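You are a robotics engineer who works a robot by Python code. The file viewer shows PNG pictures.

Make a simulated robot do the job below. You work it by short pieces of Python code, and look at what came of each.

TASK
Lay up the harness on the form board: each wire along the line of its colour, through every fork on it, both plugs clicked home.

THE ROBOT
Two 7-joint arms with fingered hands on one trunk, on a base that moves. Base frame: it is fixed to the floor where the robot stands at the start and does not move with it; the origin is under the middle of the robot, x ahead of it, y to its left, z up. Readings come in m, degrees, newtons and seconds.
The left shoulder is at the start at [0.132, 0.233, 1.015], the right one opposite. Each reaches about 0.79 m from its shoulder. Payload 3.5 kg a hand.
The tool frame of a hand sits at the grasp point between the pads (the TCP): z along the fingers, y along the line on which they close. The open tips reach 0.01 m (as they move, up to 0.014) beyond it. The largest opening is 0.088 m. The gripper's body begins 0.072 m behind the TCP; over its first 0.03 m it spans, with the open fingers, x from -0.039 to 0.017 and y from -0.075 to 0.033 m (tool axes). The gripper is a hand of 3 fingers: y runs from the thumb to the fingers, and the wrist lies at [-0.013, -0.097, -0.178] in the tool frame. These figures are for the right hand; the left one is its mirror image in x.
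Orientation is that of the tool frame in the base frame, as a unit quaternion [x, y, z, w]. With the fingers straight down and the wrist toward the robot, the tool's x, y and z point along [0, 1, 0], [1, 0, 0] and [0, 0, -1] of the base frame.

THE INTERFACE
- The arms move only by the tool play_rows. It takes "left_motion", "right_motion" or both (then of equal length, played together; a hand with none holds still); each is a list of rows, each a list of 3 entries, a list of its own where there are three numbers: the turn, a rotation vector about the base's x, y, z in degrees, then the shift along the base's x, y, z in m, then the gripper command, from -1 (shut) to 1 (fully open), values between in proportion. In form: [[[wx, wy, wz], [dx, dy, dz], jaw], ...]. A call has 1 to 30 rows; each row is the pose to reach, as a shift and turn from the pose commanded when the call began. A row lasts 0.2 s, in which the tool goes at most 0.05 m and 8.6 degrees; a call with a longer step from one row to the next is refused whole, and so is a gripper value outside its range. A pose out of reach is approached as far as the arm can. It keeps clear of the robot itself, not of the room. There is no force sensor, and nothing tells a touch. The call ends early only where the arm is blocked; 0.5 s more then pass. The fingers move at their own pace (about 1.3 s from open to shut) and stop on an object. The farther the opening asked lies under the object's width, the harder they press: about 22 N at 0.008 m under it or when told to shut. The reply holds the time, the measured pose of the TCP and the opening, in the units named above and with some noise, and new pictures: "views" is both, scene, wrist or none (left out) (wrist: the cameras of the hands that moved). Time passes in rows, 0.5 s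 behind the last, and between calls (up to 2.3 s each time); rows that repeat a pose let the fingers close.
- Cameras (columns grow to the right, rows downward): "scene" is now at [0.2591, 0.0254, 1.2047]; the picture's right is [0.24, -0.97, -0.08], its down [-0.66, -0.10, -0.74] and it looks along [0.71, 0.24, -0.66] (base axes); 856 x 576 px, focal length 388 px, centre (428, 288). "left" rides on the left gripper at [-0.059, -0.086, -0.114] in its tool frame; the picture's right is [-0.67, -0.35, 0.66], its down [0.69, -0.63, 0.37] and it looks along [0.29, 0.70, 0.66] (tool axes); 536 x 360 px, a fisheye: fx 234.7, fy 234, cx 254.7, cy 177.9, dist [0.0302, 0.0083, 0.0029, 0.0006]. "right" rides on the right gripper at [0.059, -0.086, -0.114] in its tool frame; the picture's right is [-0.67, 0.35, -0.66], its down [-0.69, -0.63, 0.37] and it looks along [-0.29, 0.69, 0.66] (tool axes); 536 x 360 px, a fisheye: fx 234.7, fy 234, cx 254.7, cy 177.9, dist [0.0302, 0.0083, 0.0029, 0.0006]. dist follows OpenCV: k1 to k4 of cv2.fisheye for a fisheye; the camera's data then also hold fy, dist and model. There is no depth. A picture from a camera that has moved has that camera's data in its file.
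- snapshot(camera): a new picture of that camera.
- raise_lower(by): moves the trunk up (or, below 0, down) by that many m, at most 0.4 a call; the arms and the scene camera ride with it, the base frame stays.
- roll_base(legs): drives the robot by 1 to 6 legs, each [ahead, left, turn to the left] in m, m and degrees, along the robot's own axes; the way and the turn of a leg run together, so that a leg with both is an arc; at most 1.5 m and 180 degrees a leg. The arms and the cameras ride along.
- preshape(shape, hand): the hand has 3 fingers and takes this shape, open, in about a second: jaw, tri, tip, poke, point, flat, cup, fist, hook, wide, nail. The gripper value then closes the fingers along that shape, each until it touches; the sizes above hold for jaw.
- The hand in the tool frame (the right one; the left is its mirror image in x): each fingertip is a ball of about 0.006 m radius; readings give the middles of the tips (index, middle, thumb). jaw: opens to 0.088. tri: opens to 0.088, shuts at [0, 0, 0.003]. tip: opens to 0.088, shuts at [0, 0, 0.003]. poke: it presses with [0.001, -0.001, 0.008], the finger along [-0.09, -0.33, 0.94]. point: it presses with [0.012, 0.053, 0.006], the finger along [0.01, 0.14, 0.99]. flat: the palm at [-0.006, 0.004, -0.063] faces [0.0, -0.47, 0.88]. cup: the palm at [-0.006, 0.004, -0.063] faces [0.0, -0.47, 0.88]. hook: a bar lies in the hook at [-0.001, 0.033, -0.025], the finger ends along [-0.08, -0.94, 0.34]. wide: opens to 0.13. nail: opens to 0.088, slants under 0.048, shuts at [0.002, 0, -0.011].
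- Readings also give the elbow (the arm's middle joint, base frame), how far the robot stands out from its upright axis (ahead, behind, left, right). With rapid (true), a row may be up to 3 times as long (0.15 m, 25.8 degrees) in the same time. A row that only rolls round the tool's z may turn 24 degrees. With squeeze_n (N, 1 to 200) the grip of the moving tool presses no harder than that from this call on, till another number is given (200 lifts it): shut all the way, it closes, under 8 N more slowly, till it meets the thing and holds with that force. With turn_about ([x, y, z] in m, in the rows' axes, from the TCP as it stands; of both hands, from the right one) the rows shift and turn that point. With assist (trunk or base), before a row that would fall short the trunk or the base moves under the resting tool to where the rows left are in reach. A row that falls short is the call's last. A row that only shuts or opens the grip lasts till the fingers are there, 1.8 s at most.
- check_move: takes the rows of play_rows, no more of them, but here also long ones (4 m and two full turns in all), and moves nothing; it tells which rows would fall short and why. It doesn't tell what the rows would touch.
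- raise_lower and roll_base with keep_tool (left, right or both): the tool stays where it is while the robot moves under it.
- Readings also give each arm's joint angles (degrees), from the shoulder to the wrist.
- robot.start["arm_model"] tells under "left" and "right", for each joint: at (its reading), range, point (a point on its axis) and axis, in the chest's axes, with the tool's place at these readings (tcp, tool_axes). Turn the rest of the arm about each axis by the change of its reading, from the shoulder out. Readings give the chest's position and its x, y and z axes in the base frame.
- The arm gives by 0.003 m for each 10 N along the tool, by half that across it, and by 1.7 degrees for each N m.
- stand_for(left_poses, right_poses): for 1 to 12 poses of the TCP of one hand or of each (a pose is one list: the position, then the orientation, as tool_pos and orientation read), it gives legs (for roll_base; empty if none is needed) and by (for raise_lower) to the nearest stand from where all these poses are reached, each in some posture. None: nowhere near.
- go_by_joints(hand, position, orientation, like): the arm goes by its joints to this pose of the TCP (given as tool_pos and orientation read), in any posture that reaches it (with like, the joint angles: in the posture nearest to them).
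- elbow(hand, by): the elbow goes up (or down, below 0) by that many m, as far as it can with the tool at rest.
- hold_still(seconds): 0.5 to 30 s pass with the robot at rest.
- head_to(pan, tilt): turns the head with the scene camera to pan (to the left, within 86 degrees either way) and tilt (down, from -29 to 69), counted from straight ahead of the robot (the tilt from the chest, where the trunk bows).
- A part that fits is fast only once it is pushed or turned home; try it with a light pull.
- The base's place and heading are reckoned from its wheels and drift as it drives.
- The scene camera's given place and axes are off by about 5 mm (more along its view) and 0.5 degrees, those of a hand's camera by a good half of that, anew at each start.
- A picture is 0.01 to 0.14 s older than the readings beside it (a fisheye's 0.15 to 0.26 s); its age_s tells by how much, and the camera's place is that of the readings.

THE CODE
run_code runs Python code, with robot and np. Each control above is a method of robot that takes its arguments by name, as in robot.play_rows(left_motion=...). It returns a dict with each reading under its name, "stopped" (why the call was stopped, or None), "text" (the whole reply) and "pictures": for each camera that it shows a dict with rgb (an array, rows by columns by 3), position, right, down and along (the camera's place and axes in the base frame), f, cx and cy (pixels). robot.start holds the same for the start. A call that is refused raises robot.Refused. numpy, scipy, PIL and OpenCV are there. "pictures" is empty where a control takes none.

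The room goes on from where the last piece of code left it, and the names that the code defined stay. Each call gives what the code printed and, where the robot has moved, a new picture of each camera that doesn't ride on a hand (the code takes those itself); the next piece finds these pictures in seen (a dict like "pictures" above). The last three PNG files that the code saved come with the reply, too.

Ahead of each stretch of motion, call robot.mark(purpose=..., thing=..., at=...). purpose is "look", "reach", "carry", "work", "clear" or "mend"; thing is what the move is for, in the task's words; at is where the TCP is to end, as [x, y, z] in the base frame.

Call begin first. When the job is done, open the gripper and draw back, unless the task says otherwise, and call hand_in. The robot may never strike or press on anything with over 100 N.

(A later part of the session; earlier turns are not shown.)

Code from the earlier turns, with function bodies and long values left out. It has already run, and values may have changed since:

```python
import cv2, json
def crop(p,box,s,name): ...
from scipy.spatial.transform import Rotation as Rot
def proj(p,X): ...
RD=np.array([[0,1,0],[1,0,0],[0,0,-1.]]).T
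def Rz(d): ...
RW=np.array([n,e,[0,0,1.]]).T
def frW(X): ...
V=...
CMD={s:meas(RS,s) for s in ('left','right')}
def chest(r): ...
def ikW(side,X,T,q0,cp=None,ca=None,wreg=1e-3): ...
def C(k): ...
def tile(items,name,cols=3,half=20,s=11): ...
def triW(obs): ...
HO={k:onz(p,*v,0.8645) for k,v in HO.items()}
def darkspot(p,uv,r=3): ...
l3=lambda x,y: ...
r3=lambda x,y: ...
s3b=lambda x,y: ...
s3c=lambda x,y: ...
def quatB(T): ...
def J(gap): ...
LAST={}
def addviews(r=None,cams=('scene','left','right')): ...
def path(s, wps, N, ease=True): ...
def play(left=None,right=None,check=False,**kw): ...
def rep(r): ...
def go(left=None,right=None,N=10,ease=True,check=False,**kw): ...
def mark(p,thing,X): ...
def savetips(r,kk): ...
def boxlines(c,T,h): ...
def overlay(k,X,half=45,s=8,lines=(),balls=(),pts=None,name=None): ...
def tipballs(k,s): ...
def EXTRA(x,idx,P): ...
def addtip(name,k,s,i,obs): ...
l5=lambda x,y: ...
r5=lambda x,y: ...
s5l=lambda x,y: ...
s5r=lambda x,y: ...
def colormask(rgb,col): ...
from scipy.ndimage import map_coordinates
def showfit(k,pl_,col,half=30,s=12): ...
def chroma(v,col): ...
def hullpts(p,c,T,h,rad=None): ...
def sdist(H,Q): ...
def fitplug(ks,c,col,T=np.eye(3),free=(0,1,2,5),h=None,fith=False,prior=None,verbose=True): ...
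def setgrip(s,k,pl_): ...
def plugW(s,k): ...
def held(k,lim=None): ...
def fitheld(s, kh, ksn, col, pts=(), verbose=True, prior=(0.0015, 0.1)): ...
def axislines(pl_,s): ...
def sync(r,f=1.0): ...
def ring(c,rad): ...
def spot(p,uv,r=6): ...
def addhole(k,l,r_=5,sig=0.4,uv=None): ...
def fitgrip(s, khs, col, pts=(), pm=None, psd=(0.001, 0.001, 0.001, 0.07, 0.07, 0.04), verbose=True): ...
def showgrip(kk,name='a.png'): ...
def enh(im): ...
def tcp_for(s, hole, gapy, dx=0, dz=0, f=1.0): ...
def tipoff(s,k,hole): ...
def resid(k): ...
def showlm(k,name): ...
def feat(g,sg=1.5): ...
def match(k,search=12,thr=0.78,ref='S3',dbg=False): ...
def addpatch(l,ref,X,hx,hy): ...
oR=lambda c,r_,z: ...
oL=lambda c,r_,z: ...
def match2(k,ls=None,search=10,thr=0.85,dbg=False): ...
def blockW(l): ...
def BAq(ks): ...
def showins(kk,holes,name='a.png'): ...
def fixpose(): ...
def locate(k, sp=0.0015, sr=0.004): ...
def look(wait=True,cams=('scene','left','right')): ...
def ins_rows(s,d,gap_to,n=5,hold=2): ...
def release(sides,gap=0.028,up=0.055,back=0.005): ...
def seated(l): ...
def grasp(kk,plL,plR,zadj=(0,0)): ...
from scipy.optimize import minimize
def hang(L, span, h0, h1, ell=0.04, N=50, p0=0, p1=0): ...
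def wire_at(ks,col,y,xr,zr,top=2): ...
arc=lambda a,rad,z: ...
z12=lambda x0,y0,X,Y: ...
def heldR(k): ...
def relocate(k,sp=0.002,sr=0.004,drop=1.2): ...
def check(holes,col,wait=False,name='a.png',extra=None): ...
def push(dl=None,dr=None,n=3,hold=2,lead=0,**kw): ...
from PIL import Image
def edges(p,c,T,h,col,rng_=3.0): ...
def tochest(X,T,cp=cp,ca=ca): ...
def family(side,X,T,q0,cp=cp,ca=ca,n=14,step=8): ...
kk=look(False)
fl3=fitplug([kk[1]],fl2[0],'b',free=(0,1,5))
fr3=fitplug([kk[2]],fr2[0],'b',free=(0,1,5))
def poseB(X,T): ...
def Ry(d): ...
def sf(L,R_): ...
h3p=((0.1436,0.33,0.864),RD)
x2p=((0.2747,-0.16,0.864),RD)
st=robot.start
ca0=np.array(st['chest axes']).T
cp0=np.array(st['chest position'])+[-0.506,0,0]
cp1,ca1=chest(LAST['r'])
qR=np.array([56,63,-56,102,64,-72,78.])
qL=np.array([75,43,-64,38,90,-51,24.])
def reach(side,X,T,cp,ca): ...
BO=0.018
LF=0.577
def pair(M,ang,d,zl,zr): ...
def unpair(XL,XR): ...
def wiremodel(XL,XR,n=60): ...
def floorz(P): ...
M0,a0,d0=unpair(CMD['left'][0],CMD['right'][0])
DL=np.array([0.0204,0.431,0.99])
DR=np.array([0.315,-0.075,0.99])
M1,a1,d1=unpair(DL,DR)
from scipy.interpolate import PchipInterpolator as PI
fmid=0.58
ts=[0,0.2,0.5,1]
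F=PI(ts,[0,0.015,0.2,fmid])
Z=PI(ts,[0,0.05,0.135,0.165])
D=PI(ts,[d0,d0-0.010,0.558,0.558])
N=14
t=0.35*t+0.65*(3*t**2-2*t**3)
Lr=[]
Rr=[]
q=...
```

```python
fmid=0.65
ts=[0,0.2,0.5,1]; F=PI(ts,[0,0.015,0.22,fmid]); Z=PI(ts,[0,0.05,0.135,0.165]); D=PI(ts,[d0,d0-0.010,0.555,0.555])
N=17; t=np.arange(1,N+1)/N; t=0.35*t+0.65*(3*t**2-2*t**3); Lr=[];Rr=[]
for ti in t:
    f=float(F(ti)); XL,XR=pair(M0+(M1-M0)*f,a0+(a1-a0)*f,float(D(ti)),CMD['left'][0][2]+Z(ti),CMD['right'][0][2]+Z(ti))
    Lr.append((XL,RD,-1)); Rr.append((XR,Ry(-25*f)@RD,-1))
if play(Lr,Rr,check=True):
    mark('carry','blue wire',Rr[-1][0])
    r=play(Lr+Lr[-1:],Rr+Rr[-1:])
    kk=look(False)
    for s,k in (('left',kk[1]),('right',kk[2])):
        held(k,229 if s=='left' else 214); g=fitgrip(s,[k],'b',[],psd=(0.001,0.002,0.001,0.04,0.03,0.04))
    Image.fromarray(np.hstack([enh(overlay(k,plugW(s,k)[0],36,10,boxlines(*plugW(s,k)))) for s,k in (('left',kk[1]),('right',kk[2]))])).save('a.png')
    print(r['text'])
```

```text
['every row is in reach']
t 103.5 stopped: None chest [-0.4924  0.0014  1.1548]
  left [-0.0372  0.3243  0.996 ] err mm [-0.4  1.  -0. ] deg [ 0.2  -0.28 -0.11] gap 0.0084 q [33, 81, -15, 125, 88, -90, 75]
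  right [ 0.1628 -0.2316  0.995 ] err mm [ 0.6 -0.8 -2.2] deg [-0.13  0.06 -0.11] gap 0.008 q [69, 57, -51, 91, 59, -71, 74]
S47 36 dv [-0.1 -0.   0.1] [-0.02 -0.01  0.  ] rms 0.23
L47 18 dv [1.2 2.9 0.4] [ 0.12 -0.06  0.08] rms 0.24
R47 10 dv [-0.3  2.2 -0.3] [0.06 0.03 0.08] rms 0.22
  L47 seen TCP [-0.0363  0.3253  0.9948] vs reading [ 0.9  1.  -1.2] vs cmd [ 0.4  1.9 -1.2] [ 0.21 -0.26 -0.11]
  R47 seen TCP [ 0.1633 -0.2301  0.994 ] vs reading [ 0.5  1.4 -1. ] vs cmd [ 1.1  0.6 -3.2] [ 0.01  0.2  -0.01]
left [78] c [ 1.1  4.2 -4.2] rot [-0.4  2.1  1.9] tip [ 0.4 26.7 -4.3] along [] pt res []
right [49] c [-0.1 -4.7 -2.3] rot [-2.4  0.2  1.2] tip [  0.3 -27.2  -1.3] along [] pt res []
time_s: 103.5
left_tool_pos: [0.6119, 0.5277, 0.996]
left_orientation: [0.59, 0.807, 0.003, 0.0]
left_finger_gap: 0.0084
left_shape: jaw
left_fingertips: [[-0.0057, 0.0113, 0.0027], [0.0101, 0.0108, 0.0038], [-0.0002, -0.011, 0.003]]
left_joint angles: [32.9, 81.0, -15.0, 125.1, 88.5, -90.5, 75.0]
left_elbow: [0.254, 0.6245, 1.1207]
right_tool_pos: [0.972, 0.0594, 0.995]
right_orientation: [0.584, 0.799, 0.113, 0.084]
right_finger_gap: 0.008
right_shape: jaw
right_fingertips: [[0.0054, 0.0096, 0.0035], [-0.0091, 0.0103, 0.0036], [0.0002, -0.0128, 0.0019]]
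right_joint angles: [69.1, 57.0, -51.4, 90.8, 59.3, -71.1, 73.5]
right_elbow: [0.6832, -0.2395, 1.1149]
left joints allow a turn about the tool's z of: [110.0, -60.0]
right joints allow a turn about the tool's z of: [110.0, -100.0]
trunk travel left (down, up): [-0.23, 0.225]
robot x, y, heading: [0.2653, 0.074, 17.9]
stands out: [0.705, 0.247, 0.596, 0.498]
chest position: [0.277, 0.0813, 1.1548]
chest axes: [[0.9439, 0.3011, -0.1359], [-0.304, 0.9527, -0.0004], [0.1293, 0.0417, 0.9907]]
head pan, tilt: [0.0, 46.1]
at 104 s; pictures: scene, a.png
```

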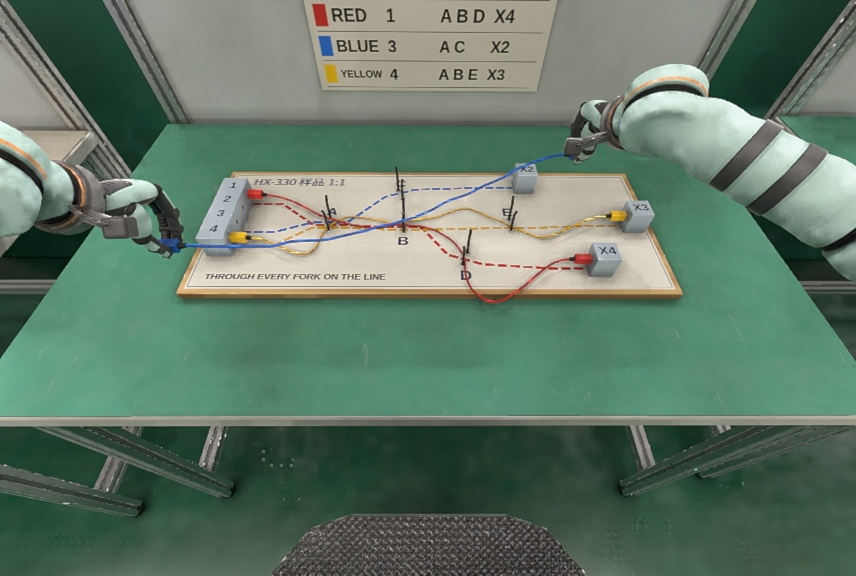

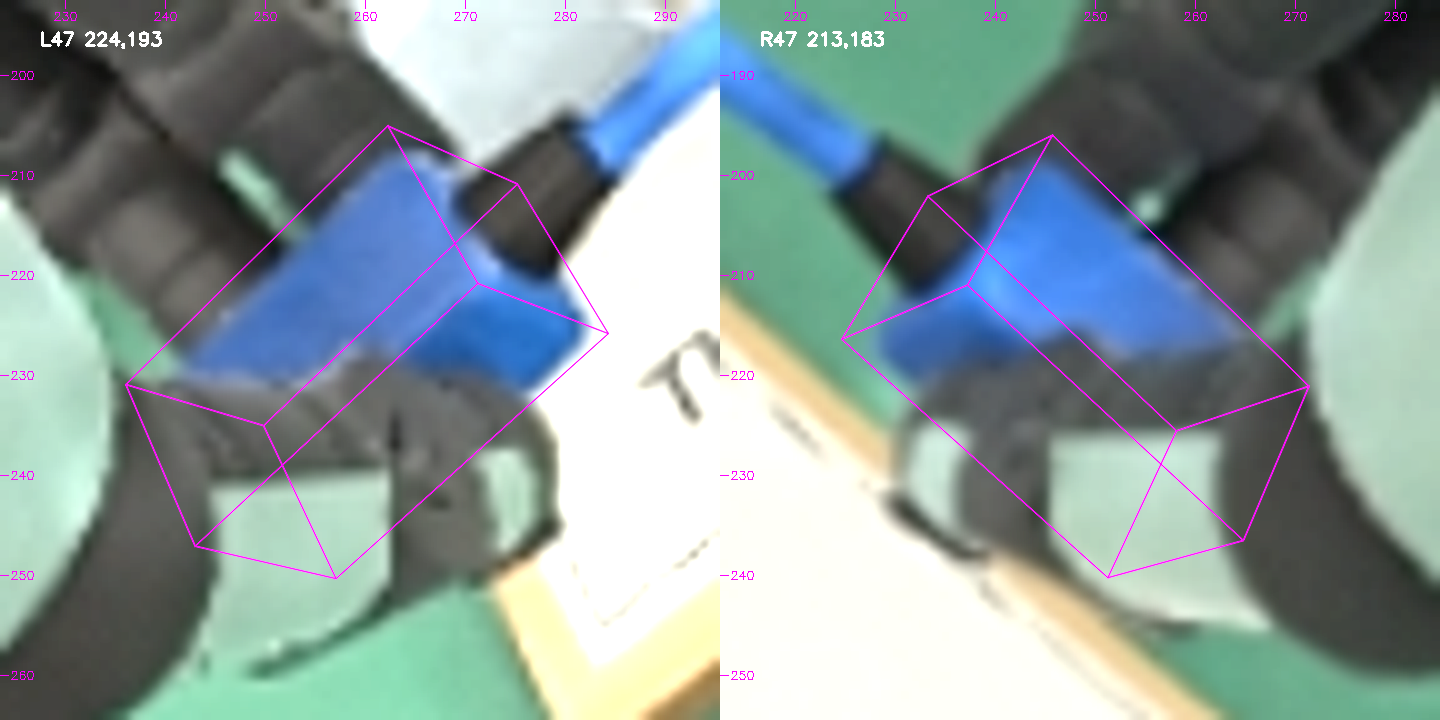

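```python
for y in (0.186,0.056,-0.05): print(y,wire_at(kk,'b',y,(-0.05,0.2),(0.89,1.0)))
mark('carry','blue wire',CMD['right'][0])
r=robot.raise_lower(by=-0.13,keep_tool='both'); LAST['r']=r; rep(r); print(r['text'])
```

```text
0.186 (array([0.005, 0.186, 0.957]), 0.91, ['S47', 'L47'])
0.056 (array([0.061, 0.056, 0.937]), 0.8, ['S47', 'L47'])
-0.05 (array([ 0.141, -0.05 ,  0.922]), 0.99, ['S47', 'R47'])
t 106.2 stopped: None chest [-0.4359  0.0018  1.012 ]
  left [-0.036   0.3221  0.9965] err mm [ 0.8 -1.2  0.5] deg [ 0.2  -0.28 -0.04] gap 0.0081 q [36, 102, 16, 125, 122, -100, 78]
  right [ 0.1612 -0.2319  0.9967] err mm [-1.  -1.1 -0.5] deg [-0.06 -0.04 -0.1 ] gap 0.008 q [91, 70, -44, 102, 83, -93, 79]
time_s: 106.2
left_tool_pos: [0.6137, 0.526, 0.9965]
left_orientation: [0.59, 0.808, 0.003, 0.0]
left_finger_gap: 0.0081
left_shape: jaw
left_fingertips: [[-0.0057, 0.0113, 0.0027], [0.0101, 0.0108, 0.0038], [-0.0002, -0.011, 0.003]]
left_joint angles: [36.0, 102.5, 15.8, 125.2, 121.6, -99.6, 78.1]
left_elbow: [0.2736, 0.632, 1.0766]
right_tool_pos: [0.9706, 0.0586, 0.9967]
right_orientation: [0.584, 0.799, 0.114, 0.084]
right_finger_gap: 0.008
right_shape: jaw
right_fingertips: [[0.0054, 0.0096, 0.0035], [-0.0091, 0.0103, 0.0036], [0.0012, -0.0119, 0.0016]]
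right_joint angles: [91.1, 70.1, -43.5, 102.5, 82.8, -92.7, 79.2]
right_elbow: [0.728, -0.2423, 1.0339]
trunk travel left (down, up): [-0.1, 0.355]
robot x, y, heading: [0.2652, 0.074, 17.9]
stands out: [0.704, 0.246, 0.596, 0.517]
chest position: [0.3306, 0.0989, 1.012]
chest axes: [[0.9016, 0.2875, -0.3233], [-0.3039, 0.9527, -0.0004], [0.3079, 0.0986, 0.9463]]
head pan, tilt: [0.0, 46.1]
at 106 s; pictures: scene
```

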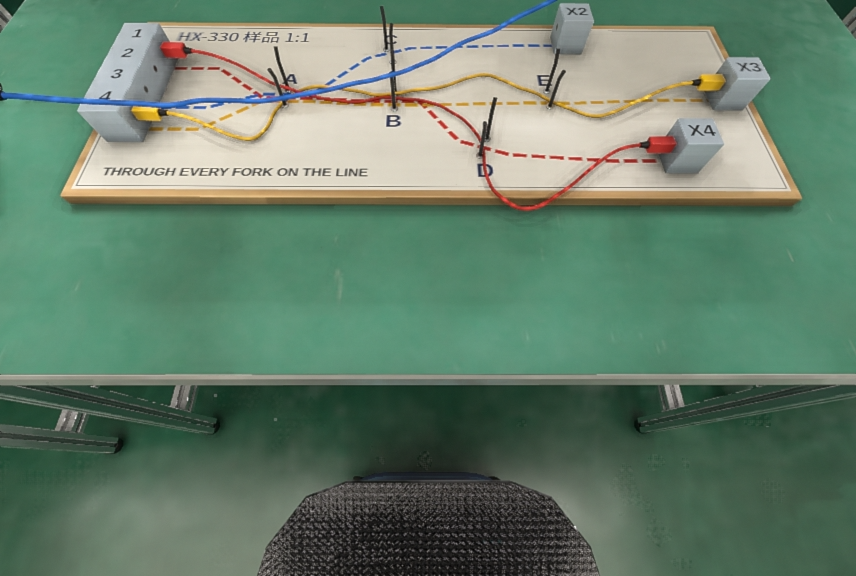

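```python
mark('look','forks A and C',CMD['right'][0])
r=robot.head_to(pan=0,tilt=24); LAST['r']=r; rep(r)
kk=look(False)
for y in (0.25,0.186,0.12,0.056,0,-0.05,-0.12): print(y,wire_at(kk,'b',y,(-0.05,0.2),(0.89,1.0)))
Image.fromarray(np.vstack([enh(V[kk[1]]['rgb']),enh(V[kk[2]]['rgb'])])).resize((1072,1440),Image.LANCZOS).save('h2.png')
```

```text
t 107.5 stopped: None chest [-0.4354  0.0017  1.0119]
  left [-0.0346  0.3237  0.997 ] err mm [2.2 0.3 1. ] deg [ 0.2  -0.28 -0.04] gap 0.0081 q [36, 102, 16, 125, 122, -100, 78]
  right [ 0.1608 -0.2307  0.9935] err mm [-1.5  0.  -3.7] deg [-0.06 -0.04 -0.1 ] gap 0.008 q [91, 70, -44, 102, 83, -93, 79]
S48 34 dv [ 0.5  0.4 -0.1] [ 0.01 -0.    0.  ] rms 0.22
L48 19 dv [-1.  -0.1  0.3] [-0.02 -0.   -0.05] rms 0.22
R48 11 dv [-0.4  0.5 -0.1] [0.06 0.03 0.07] rms 0.35
  L48 seen TCP [-0.0355  0.323   0.9957] vs reading [-0.9 -0.6 -1.3] vs cmd [ 1.3 -0.3 -0.3] [ 0.18 -0.24 -0.13]
  R48 seen TCP [ 0.1631 -0.2315  0.9939] vs reading [ 2.3 -0.8  0.4] vs cmd [ 0.8 -0.7 -3.3] [ 0.03  0.19 -0.04]
0.25 (array([-0.023,  0.25 ,  0.978]), 0.97, ['S48', 'L48'])
0.186 (array([0.005, 0.186, 0.958]), 0.87, ['S48', 'L48'])
0.12 (array([0.032, 0.12 , 0.942]), 0.86, ['S48', 'L48'])
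0.056 (array([0.062, 0.056, 0.936]), 0.8, ['S48', 'L48'])
0 (array([-0.05,  0.  ,  0.89]), 0.0, ['S48', 'L48', 'R48'])
-0.05 (array([ 0.157, -0.05 ,  0.913]), 0.8, ['S48', 'R48'])
-0.12 (array([ 0.126, -0.12 ,  0.978]), 0.99, ['S48', 'R48'])
at 107 s; pictures: scene, h2.png
```

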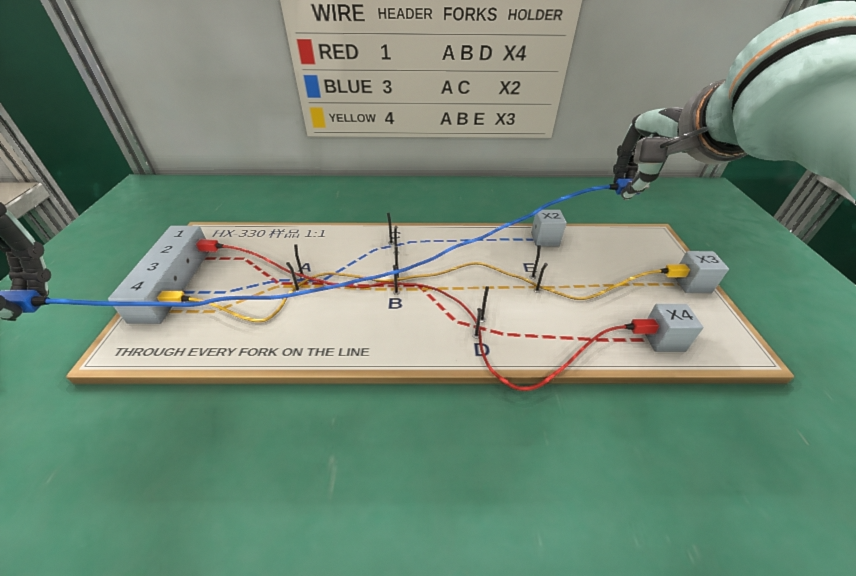

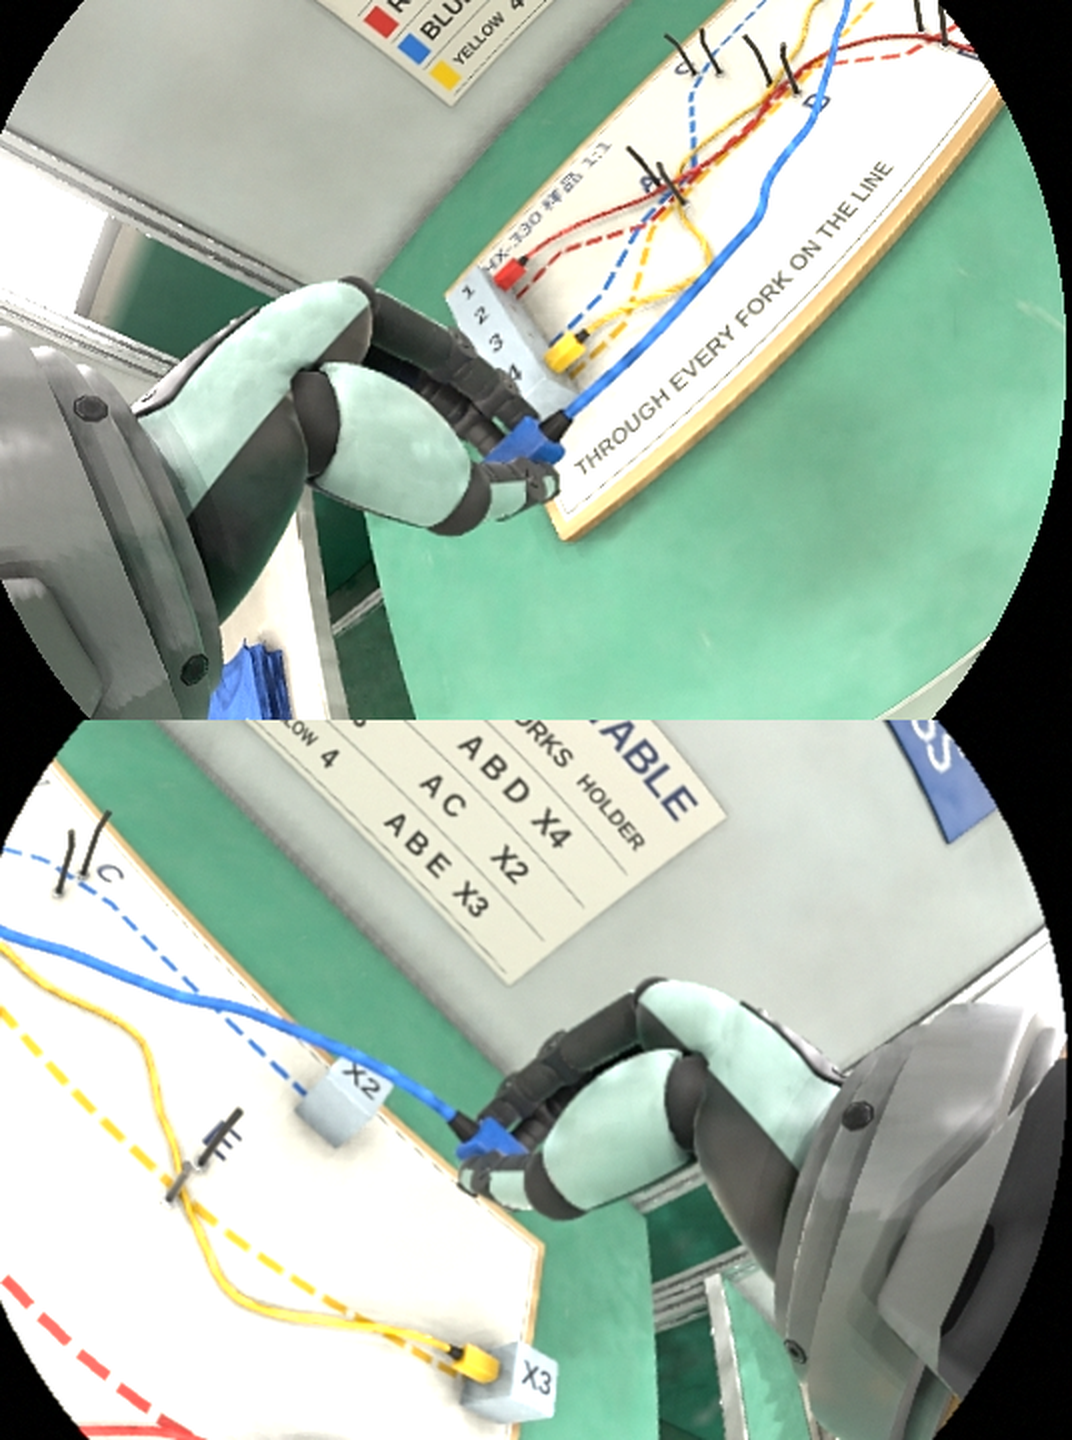

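```python
Ma,aa,da=unpair(CMD['left'][0],CMD['right'][0]); zl,zr=CMD['left'][0][2],CMD['right'][0][2]
N=9; t=np.arange(1,N+1)/N; t=0.2*t+0.8*(3*t**2-2*t**3); Lr=[];Rr=[]
for f in t:
    XL,XR=pair(Ma+(M1-Ma)*f,aa+(a1-aa)*f,0.555,zl+(0.968-zl)*f*f,zr+(0.970-zr)*f*f)
    Lr.append((XL,RD,-1)); Rr.append((XR,Ry(-25*(0.65+0.35*f))@RD,-1))
if play(Lr,Rr,check=True):
    mark('carry','blue wire into forks A and C',Rr[-1][0]+[0,0,-0.08])
    r=play(Lr+Lr[-1:]*2,Rr+Rr[-1:]*2)
    kk=look(False)
    for y in (0.345,0.25,0.186,0.12,0.056,0.02): print(y,wire_at(kk,'b',y,(0.0,0.33),(0.885,0.97)))
    Image.fromarray(np.vstack([enh(V[kk[1]]['rgb']),enh(V[kk[2]]['rgb'])])).resize((1072,1440),Image.LANCZOS).save('h2.png')
```

```text
['every row is in reach']
t 109.8 stopped: None chest [-0.432   0.0022  1.0076]
  left [0.0206 0.4344 0.9681] err mm [0.2 3.3 0.1] deg [ 0.2  -0.28 -0.04] gap 0.0088 q [33, 88, 19, 106, 114, -105, 56]
  right [ 0.316  -0.0767  0.969 ] err mm [ 0.9 -1.6 -1. ] deg [-0.13  0.31 -0.06] gap 0.008 q [104, 32, -52, 56, 53, -72, 69]
S49 32 dv [ 0.3  0.5 -0.1] [ 0.   -0.01 -0.01] rms 0.25
L49 16 dv [-1.2 -0.2  0.5] [-0.04 -0.09  0.02] rms 0.28
R49 2 dv [ 0.2  1.7 -0.7] [0.13 0.01 0.04] rms 0.15
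  L49 seen TCP [0.021  0.4333 0.9666] vs reading [ 0.5 -1.1 -1.5] vs cmd [ 0.7  2.2 -1.4] [ 0.14 -0.26 -0.15]
  R49 seen TCP [ 0.3152 -0.0752  0.9671] vs reading [-0.7  1.5 -1.9] vs cmd [ 0.1 -0.1 -2.9] [ 0.08  0.28 -0.04]
0.345 (array([0.049, 0.345, 0.946]), 0.9, ['S49', 'L49'])
0.25 (array([0.116, 0.25 , 0.927]), 0.83, ['S49', 'L49'])
0.186 (array([0.167, 0.186, 0.92 ]), 0.78, ['S49', 'L49'])
0.12 (array([0.092, 0.12 , 0.895]), 0.0, ['S49', 'L49'])
0.056 (array([0.271, 0.056, 0.934]), 0.97, ['S49', 'R49'])
0.02 (array([0.295, 0.02 , 0.943]), 0.98, ['S49', 'R49'])
at 110 s; pictures: scene, h2.png
```

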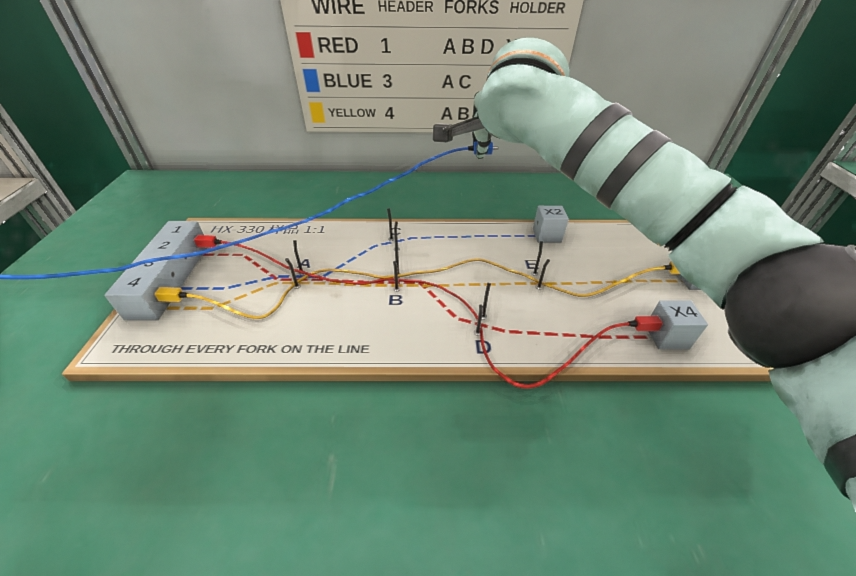

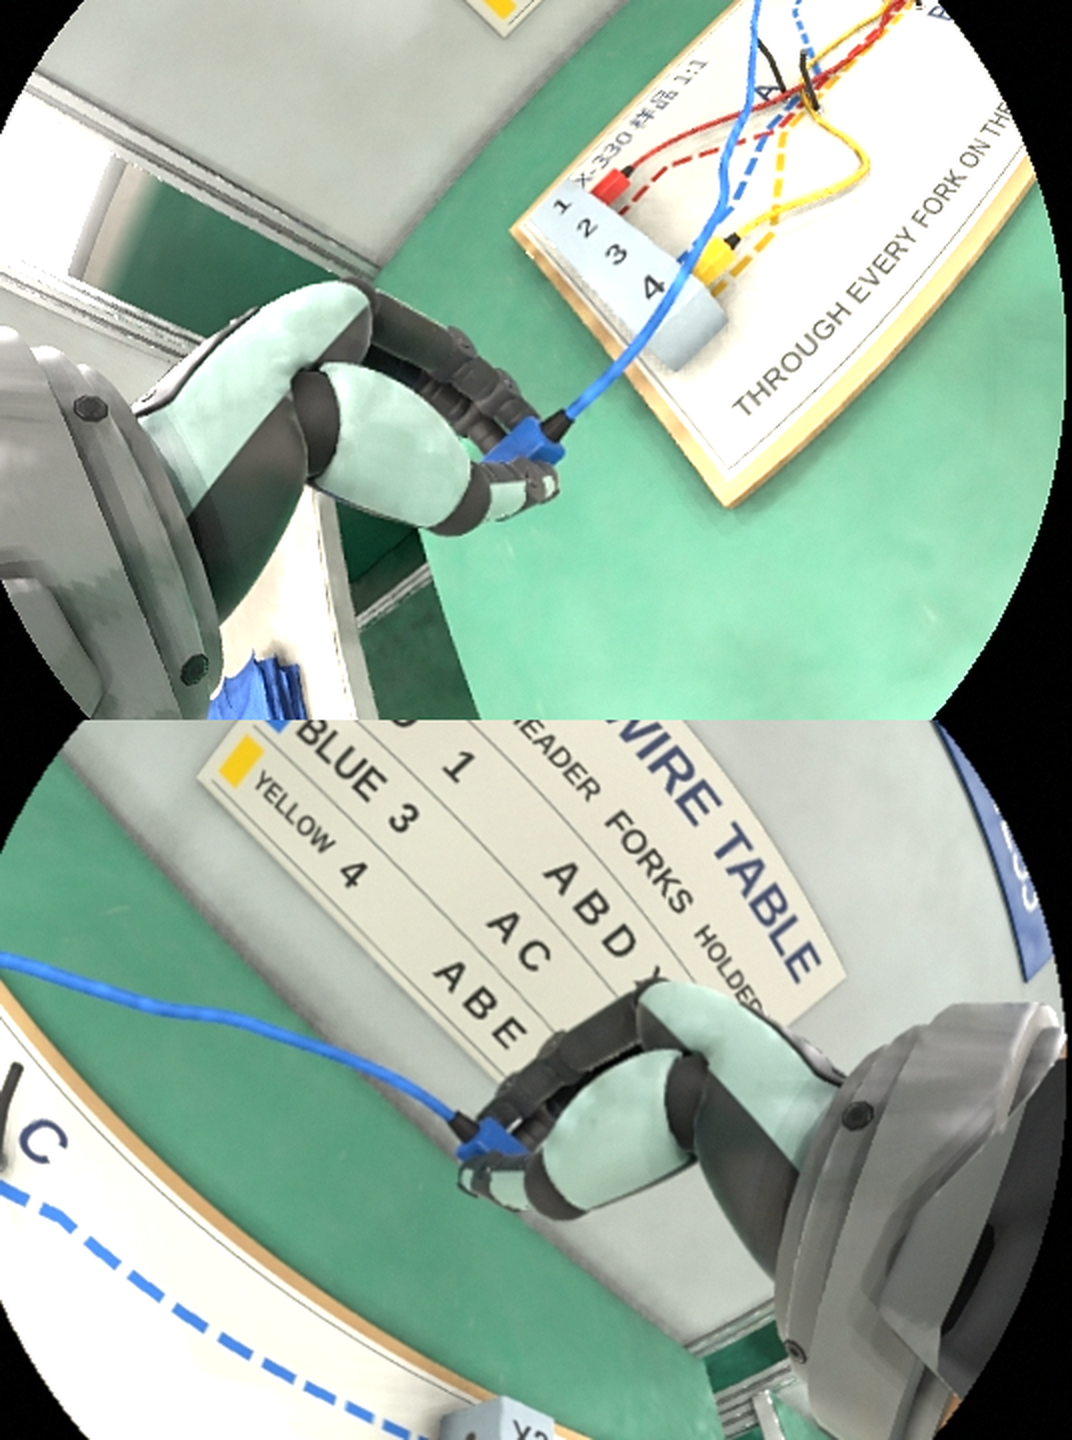

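```python
def elast(a,b,L,ell,N=30,ta=(0,-1,0),tb=(0,-1,0),x0=None,floor=None):
    ds=L/N; ta=np.array(ta,float); tb=np.array(tb,float)
    def dirs(v): u,w=v[:N],v[N:]; return np.c_[np.sin(u)*np.cos(w),-np.cos(u)*np.cos(w),np.sin(w)]
    def pts(v): return a+np.vstack([np.zeros(3),np.cumsum(dirs(v),0)*ds])
    wt=np.ones(N+1); wt[[0,-1]]=2
    def E(v):
        d=np.vstack([ta,dirs(v),tb]); k=np.diff(d,axis=0); P=pts(v); return (0.5*ell**3*np.sum(wt*(k*k).sum(1))/ds+(P[:,2]-a[2]).sum()*ds)*100
    if x0 is None: x0=np.r_[np.full(N,np.arctan2(b[0]-a[0],a[1]-b[1])),0.35*np.linspace(-1,1,N)]
    cons=[{'type':'eq','fun':lambda v:(pts(v)[-1]-b)*10}]
    if floor: cons.append({'type':'ineq','fun':lambda v:(pts(v)[1:-1,2]-floor)*10})
    s=minimize(E,x0,constraints=cons,method='SLSQP',options={'maxiter':300,'ftol':1e-9}); return pts(s.x),s.x
def boots(kk):
    o=[]
    for s,k in (('left',kk[1]),('right',kk[2])):
        c,T,_=plugW(s,k); sg=1 if s=='left' else -1; o.append(c-sg*0.022*T[:,1])
    return o
from scipy.ndimage import distance_transform_edt
from skimage.morphology import skeletonize
```

```text
Traceback (most recent call last):
  File "code104", line 18, in <module>
    from skimage.morphology import skeletonize
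ModuleNotFoundError: No module named 'skimage'
at 110 s; pictures: none, as the robot has not moved
```

```python
a,b=boots(kk); print(a,b,np.linalg.norm(a-b))
def wire_res(P,ks,col='b',rng=14):
    out=[]
    for k in ks:
        p=C(k); m=cv2.GaussianBlur(colormask(p['rgb'],col).astype(np.float32),(0,0),1.0); uv=proj(p,P); H,Wd=m.shape; rr=[]
        for i in range(1,len(P)-1):
            if (P[i]-p['position'])@p['along']<0.02: continue
            t=uv[i+1]-uv[i-1]; n=np.array([-t[1],t[0]])/np.linalg.norm(t); d=np.arange(-rng,rng+.1,0.5); q=uv[i]+d[:,None]*n
            if not(3<uv[i,0]<Wd-3 and 3<uv[i,1]<H-3): continue
            v=map_coordinates(m,[q[:,1],q[:,0]],order=1)
            if v.max()<0.5: continue
            w=np.clip(v-0.3,0,1)*np.exp(-(d-d[v.argmax()])**2/30); rr.append((i,(w@d)/w.sum()*np.linalg.norm(P[i]-p['position'])/p['f']*1000))
        out.append(np.array(rr))
    return out
best=[]
for ell in (0.04,0.055,0.07,0.085):
    x0=None
    for L in (0.568,0.572,0.576):
        P,x0=elast(a,b,L,ell,x0=x0); rs=wire_res(P,kk)
        e=np.concatenate([r_[:,1] for r_ in rs if len(r_)]); f=lambda y:(np.interp(-y,-P[:,1],P[:,0]).round(3),np.interp(-y,-P[:,1],P[:,2]).round(3))
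        print(ell,L,len(e),np.sqrt(np.mean(e**2)).round(1),[r_[:,1].mean().round(1) for r_ in rs],f(0.345),f(0.25),f(0.186),f(0.056)); best.append((np.mean(e**2),ell,L,P))
_,ELL,LW,P=min(best,key=lambda t:t[0]); print(ELL,LW)
ims=[]
for k in kk:
    im=enh(V[k]['rgb']).copy(); im=cv2.resize(im,None,fx=2,fy=2)
    for u,v in proj(C(k),P): cv2.circle(im,(int(2*u),int(2*v)),2,(255,0,255),-1)
    ims.append(im)
Image.fromarray(np.vstack([ims[0][200:700,:1072],ims[1],ims[2]])).save('a.png')
```

```text
[0.0224 0.4153 0.9638] [ 0.316  -0.0568  0.9648] 0.5559904173987036
0.04 0.568 45 8.0 [np.float64(-6.2), np.float64(3.8), np.float64(-6.6)] (np.float64(0.063), np.float64(0.94)) (np.float64(0.124), np.float64(0.919)) (np.float64(0.165), np.float64(0.914)) (np.float64(0.248), np.float64(0.929))
0.04 0.572 45 11.1 [np.float64(-11.2), np.float64(0.3), np.float64(-5.4)] (np.float64(0.063), np.float64(0.936)) (np.float64(0.124), np.float64(0.911)) (np.float64(0.165), np.float64(0.906)) (np.float64(0.248), np.float64(0.923))
0.04 0.576 41 12.5 [np.float64(-13.3), np.float64(-3.0), np.float64(-5.9)] (np.float64(0.063), np.float64(0.933)) (np.float64(0.124), np.float64(0.905)) (np.float64(0.165), np.float64(0.899)) (np.float64(0.248), np.float64(0.918))
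0.055 0.568 46 6.5 [np.float64(-4.6), np.float64(3.3), np.float64(-5.9)] (np.float64(0.06), np.float64(0.942)) (np.float64(0.123), np.float64(0.92)) (np.float64(0.165), np.float64(0.916)) (np.float64(0.25), np.float64(0.931))
0.055 0.572 46 9.6 [np.float64(-9.6), np.float64(-0.3), np.float64(-5.2)] (np.float64(0.06), np.float64(0.939)) (np.float64(0.122), np.float64(0.913)) (np.float64(0.165), np.float64(0.908)) (np.float64(0.251), np.float64(0.925))
0.055 0.576 45 12.2 [np.float64(-12.9), np.float64(-3.5), np.float64(-5.4)] (np.float64(0.059), np.float64(0.936)) (np.float64(0.122), np.float64(0.907)) (np.float64(0.165), np.float64(0.9)) (np.float64(0.251), np.float64(0.92))
0.07 0.568 50 5.1 [np.float64(-2.6), np.float64(3.0), np.float64(-5.9)] (np.float64(0.057), np.float64(0.945)) (np.float64(0.121), np.float64(0.923)) (np.float64(0.165), np.float64(0.918)) (np.float64(0.253), np.float64(0.933))
0.07 0.572 49 7.8 [np.float64(-7.6), np.float64(-0.6), np.float64(-5.8)] (np.float64(0.056), np.float64(0.942)) (np.float64(0.121), np.float64(0.916)) (np.float64(0.165), np.float64(0.91)) (np.float64(0.254), np.float64(0.928))
0.07 0.576 47 11.3 [np.float64(-11.8), np.float64(-3.4), np.float64(-4.7)] (np.float64(0.055), np.float64(0.939)) (np.float64(0.12), np.float64(0.909)) (np.float64(0.165), np.float64(0.903)) (np.float64(0.254), np.float64(0.923))
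0.085 0.568 50 3.4 [np.float64(-0.4), np.float64(2.7), np.float64(-3.3)] (np.float64(0.053), np.float64(0.948)) (np.float64(0.119), np.float64(0.926)) (np.float64(0.164), np.float64(0.921)) (np.float64(0.256), np.float64(0.936))
0.085 0.572 51 5.9 [np.float64(-5.3), np.float64(-0.9), np.float64(-4.7)] (np.float64(0.052), np.float64(0.945)) (np.float64(0.119), np.float64(0.919)) (np.float64(0.164), np.float64(0.913)) (np.float64(0.257), np.float64(0.931))
0.085 0.576 50 9.6 [np.float64(-9.6), np.float64(-3.8), np.float64(-4.9)] (np.float64(0.051), np.float64(0.943)) (np.float64(0.118), np.float64(0.912)) (np.float64(0.164), np.float64(0.905)) (np.float64(0.258), np.float64(0.927))
0.085 0.568
at 110 s; pictures: a.png
```

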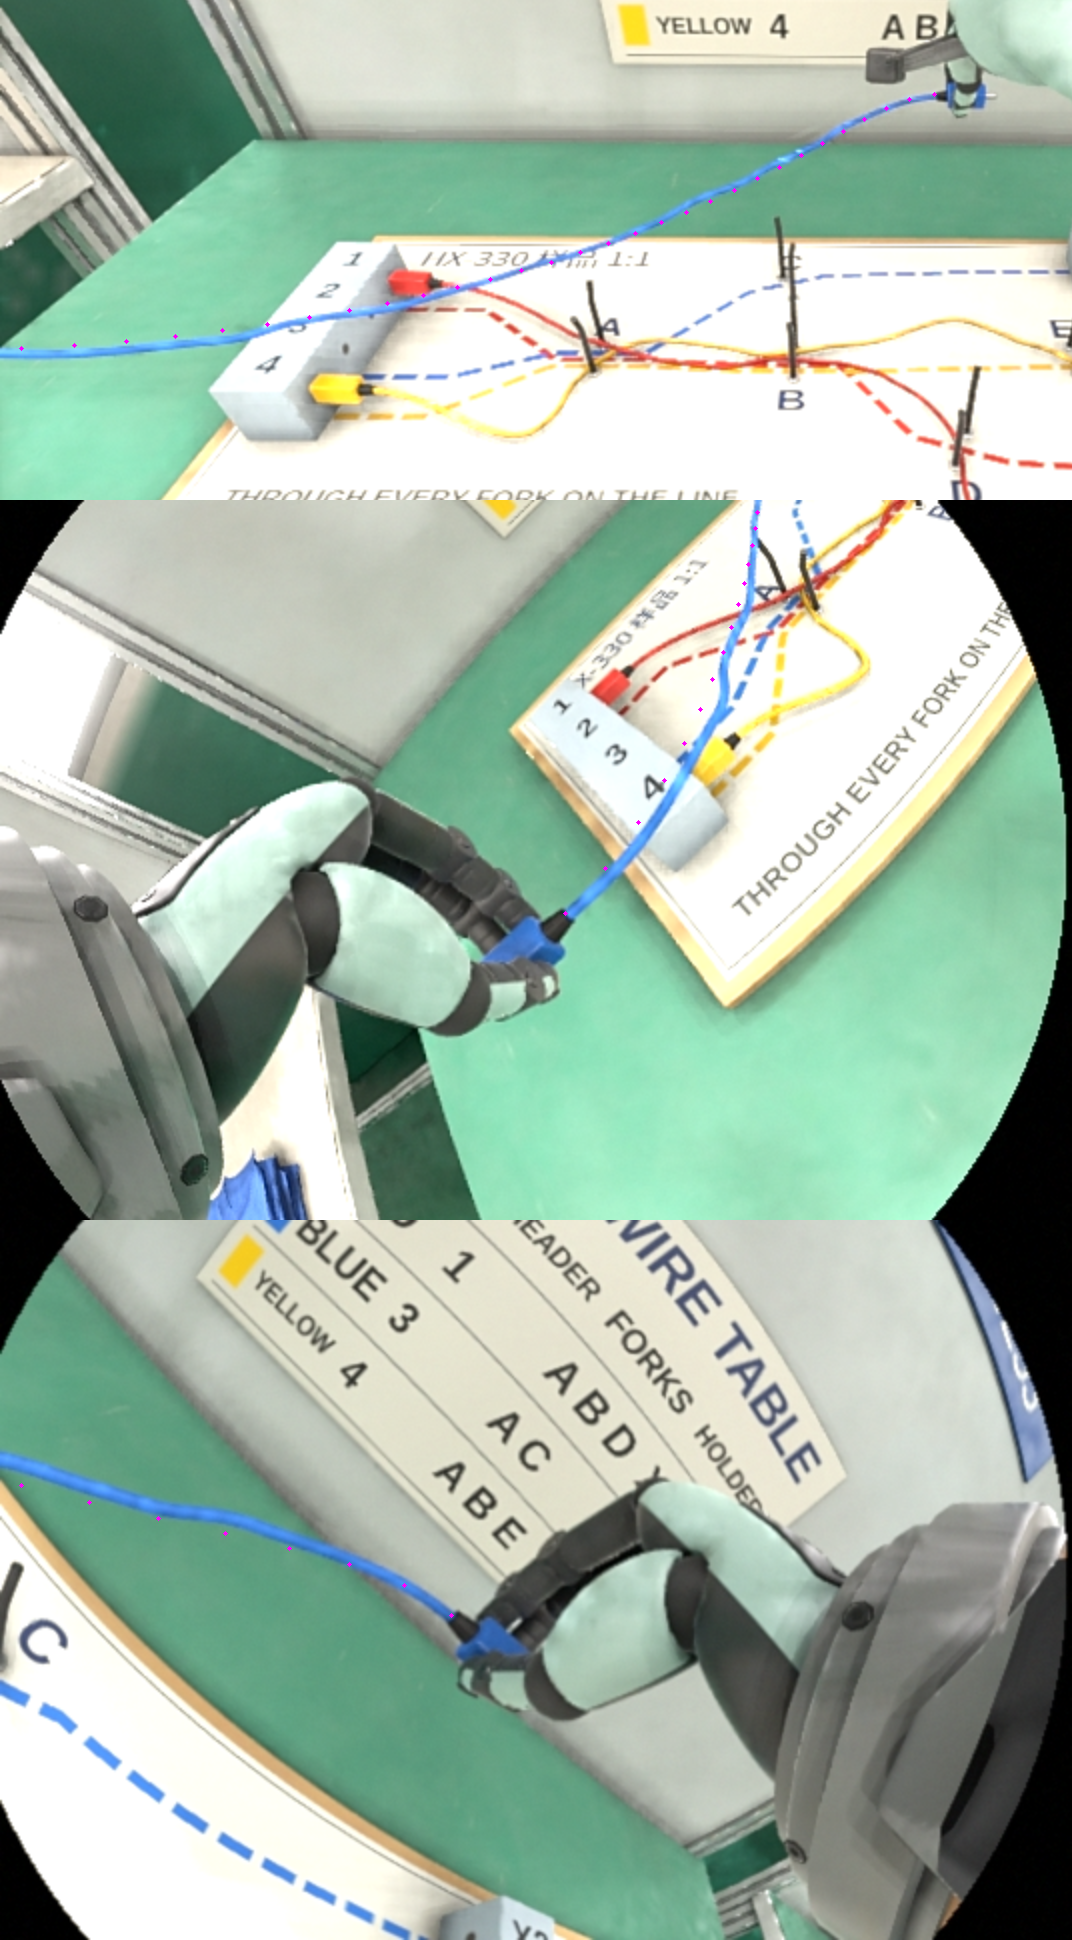

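```python
XL=CMD['left'][0]+[0.010,0,-0.018]; XR=CMD['right'][0]+[-0.021,-0.004,-0.020]
Lr=path('left',[(XL,None,None)],3); Rr=path('right',[(XR,Ry(-20)@RD,None)],3)
r=play(Lr+Lr[-1:]*2,Rr+Rr[-1:]*2)
kk=look(False)
for y in (0.345,0.25,0.186,0.15,0.08,0.056,0.02): print(y,wire_at(kk,'b',y,(0.0,0.33),(0.86,0.96)))
a,b=boots(kk); P,_=elast(a,b,0.568,0.095); f=lambda y:(np.interp(-y,-P[:,1],P[:,0]).round(3),np.interp(-y,-P[:,1],P[:,2]).round(3)); print([f(y) for y in (0.345,0.25,0.186,0.056,0.02)])
Image.fromarray(np.vstack([enh(V[kk[1]]['rgb']),enh(V[kk[2]]['rgb'])])).resize((1072,1440),Image.LANCZOS).save('h2.png')
```

```text
t 111.6 stopped: None chest [-0.4319  0.0023  1.0076]
  left [0.0303 0.434  0.9489] err mm [-0.   2.9 -1.1] deg [ 0.14 -0.19 -0.11] gap 0.0096 q [34, 86, 16, 106, 110, -103, 55]
  right [ 0.294  -0.0808  0.9464] err mm [-0.1 -1.7 -3.6] deg [-0.34 -0.06  0.01] gap 0.008 q [102, 34, -51, 61, 58, -78, 71]
S50 32 dv [ 0.3  0.6 -0.2] [ 0.   -0.02 -0.01] rms 0.27
L50 14 dv [ 0.3  0.9 -0.5] [ 0.01 -0.04 -0.05] rms 0.25
R50 4 dv [-0.6  1.7 -0.8] [0.09 0.08 0.07] rms 0.14
  L50 seen TCP [0.0304 0.4327 0.9482] vs reading [ 0.1 -1.3 -0.7] vs cmd [ 0.1  1.6 -1.8] [ 0.22 -0.26 -0.13]
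  R50 seen TCP [ 0.2948 -0.0795  0.946 ] vs reading [ 0.9  1.4 -0.4] vs cmd [ 0.8 -0.3 -4. ] [-0.2   0.14  0.06]
0.345 (array([0.051, 0.345, 0.922]), 0.89, ['S50', 'L50'])
0.25 (array([0.111, 0.25 , 0.888]), 0.69, ['S50', 'L50'])
0.186 (array([0.159, 0.186, 0.876]), 0.55, ['S50', 'L50'])
0.15 (array([0.183, 0.15 , 0.878]), 0.62, ['S50', 'L50'])
0.08 (array([0.249, 0.08 , 0.884]), 0.77, ['S50', 'R50'])
0.056 (array([0.253, 0.056, 0.9  ]), 0.91, ['S50', 'R50'])
0.02 (array([0.273, 0.02 , 0.914]), 0.95, ['S50', 'R50'])
[(np.float64(0.054), np.float64(0.925)), (np.float64(0.114), np.float64(0.889)), (np.float64(0.157), np.float64(0.88)), (np.float64(0.245), np.float64(0.903)), (np.float64(0.267), np.float64(0.918))]
at 112 s; pictures: scene, h2.png
```

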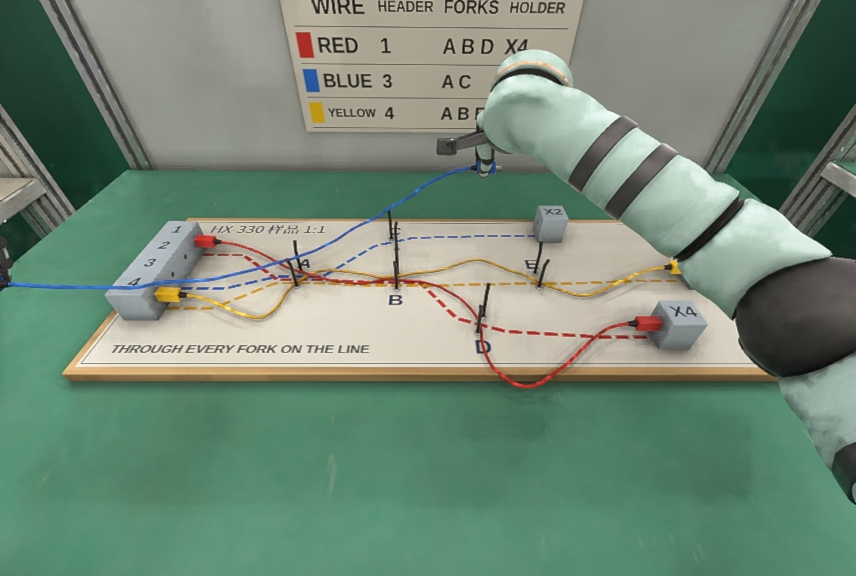

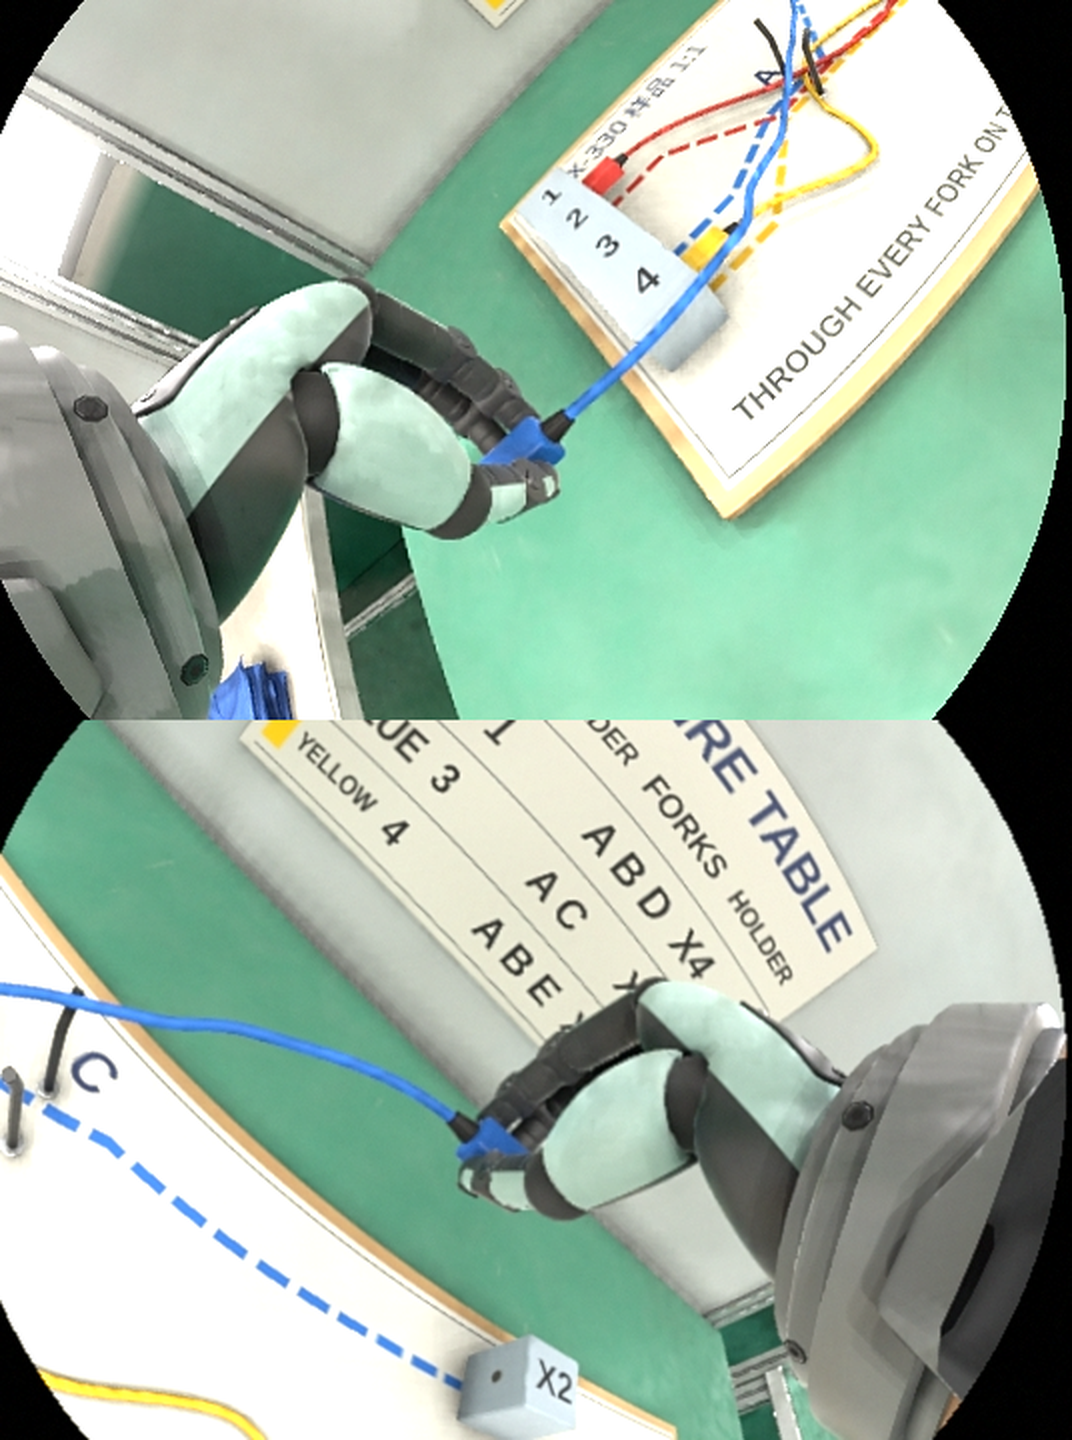

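```python
XL=CMD['left'][0]+[0.002,-0.002,-0.047]; XR=CMD['right'][0]+[-0.005,-0.004,-0.063]
Lr=path('left',[(XL,None,None)],5); Rr=path('right',[(CMD['right'][0]+[-0.001,0,-0.035],Ry(-18)@RD,None),(XR,Ry(-15)@RD,None)],5)
r=play(Lr+Lr[-1:]*2,Rr+Rr[-1:]*2)
kk=look(False)
for y in (0.345,0.29,0.25,0.186,0.056,0.02): print(y,wire_at(kk,'b',y,(0.0,0.33),(0.838,0.93)))
Image.fromarray(np.vstack([enh(V[kk[1]]['rgb']),enh(V[kk[2]]['rgb'])])).resize((1072,1440),Image.LANCZOS).save('h2.png')
crop(V[kk[0]],(60,160,620,340),3,'s.png')
```

```text
t 113.2 stopped: None chest [-0.4349  0.0016  1.0107]
  left [0.032  0.4311 0.9024] err mm [-0.3  1.9 -0.6] deg [ 0.2  -0.28 -0.11] gap 0.0086 q [29, 80, 16, 109, 102, -100, 54]
  right [ 0.29  -0.084  0.884] err mm [ 0.9 -0.9 -3. ] deg [-0.38 -0.08 -0.01] gap 0.008 q [98, 33, -54, 59, 58, -76, 70]
S51 29 dv [0.6 0.3 0. ] [0.03 0.02 0.01] rms 0.24
L51 15 dv [ 1.1  1.  -0.6] [0.07 0.05 0.03] rms 0.18
R51 4 dv [ 0.2  2.  -0.3] [-0.02 -0.04  0.06] rms 0.25
  L51 seen TCP [0.0325 0.4307 0.9023] vs reading [ 0.5 -0.4 -0.1] vs cmd [ 0.1  1.6 -0.7] [ 0.19 -0.3  -0.17]
  R51 seen TCP [ 0.2902 -0.0827  0.8828] vs reading [ 0.2  1.3 -1.2] vs cmd [ 1.1  0.4 -4.2] [-0.15 -0.1   0.06]
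0.345 (array([0.042, 0.345, 0.88 ]), 0.99, ['S51', 'L51'])
0.29 (array([0.068, 0.29 , 0.862]), 0.85, ['S51', 'L51'])
0.25 (array([0.092, 0.25 , 0.851]), 0.8, ['S51', 'L51'])
0.186 (array([0.166, 0.186, 0.838]), 0.62, ['S51', 'L51'])
0.056 (array([0.226, 0.056, 0.869]), 0.87, ['S51', 'R51'])
0.02 (array([0.275, 0.02 , 0.855]), 0.99, ['S51', 'R51'])
at 113 s; pictures: scene, h2.png, s.png
```

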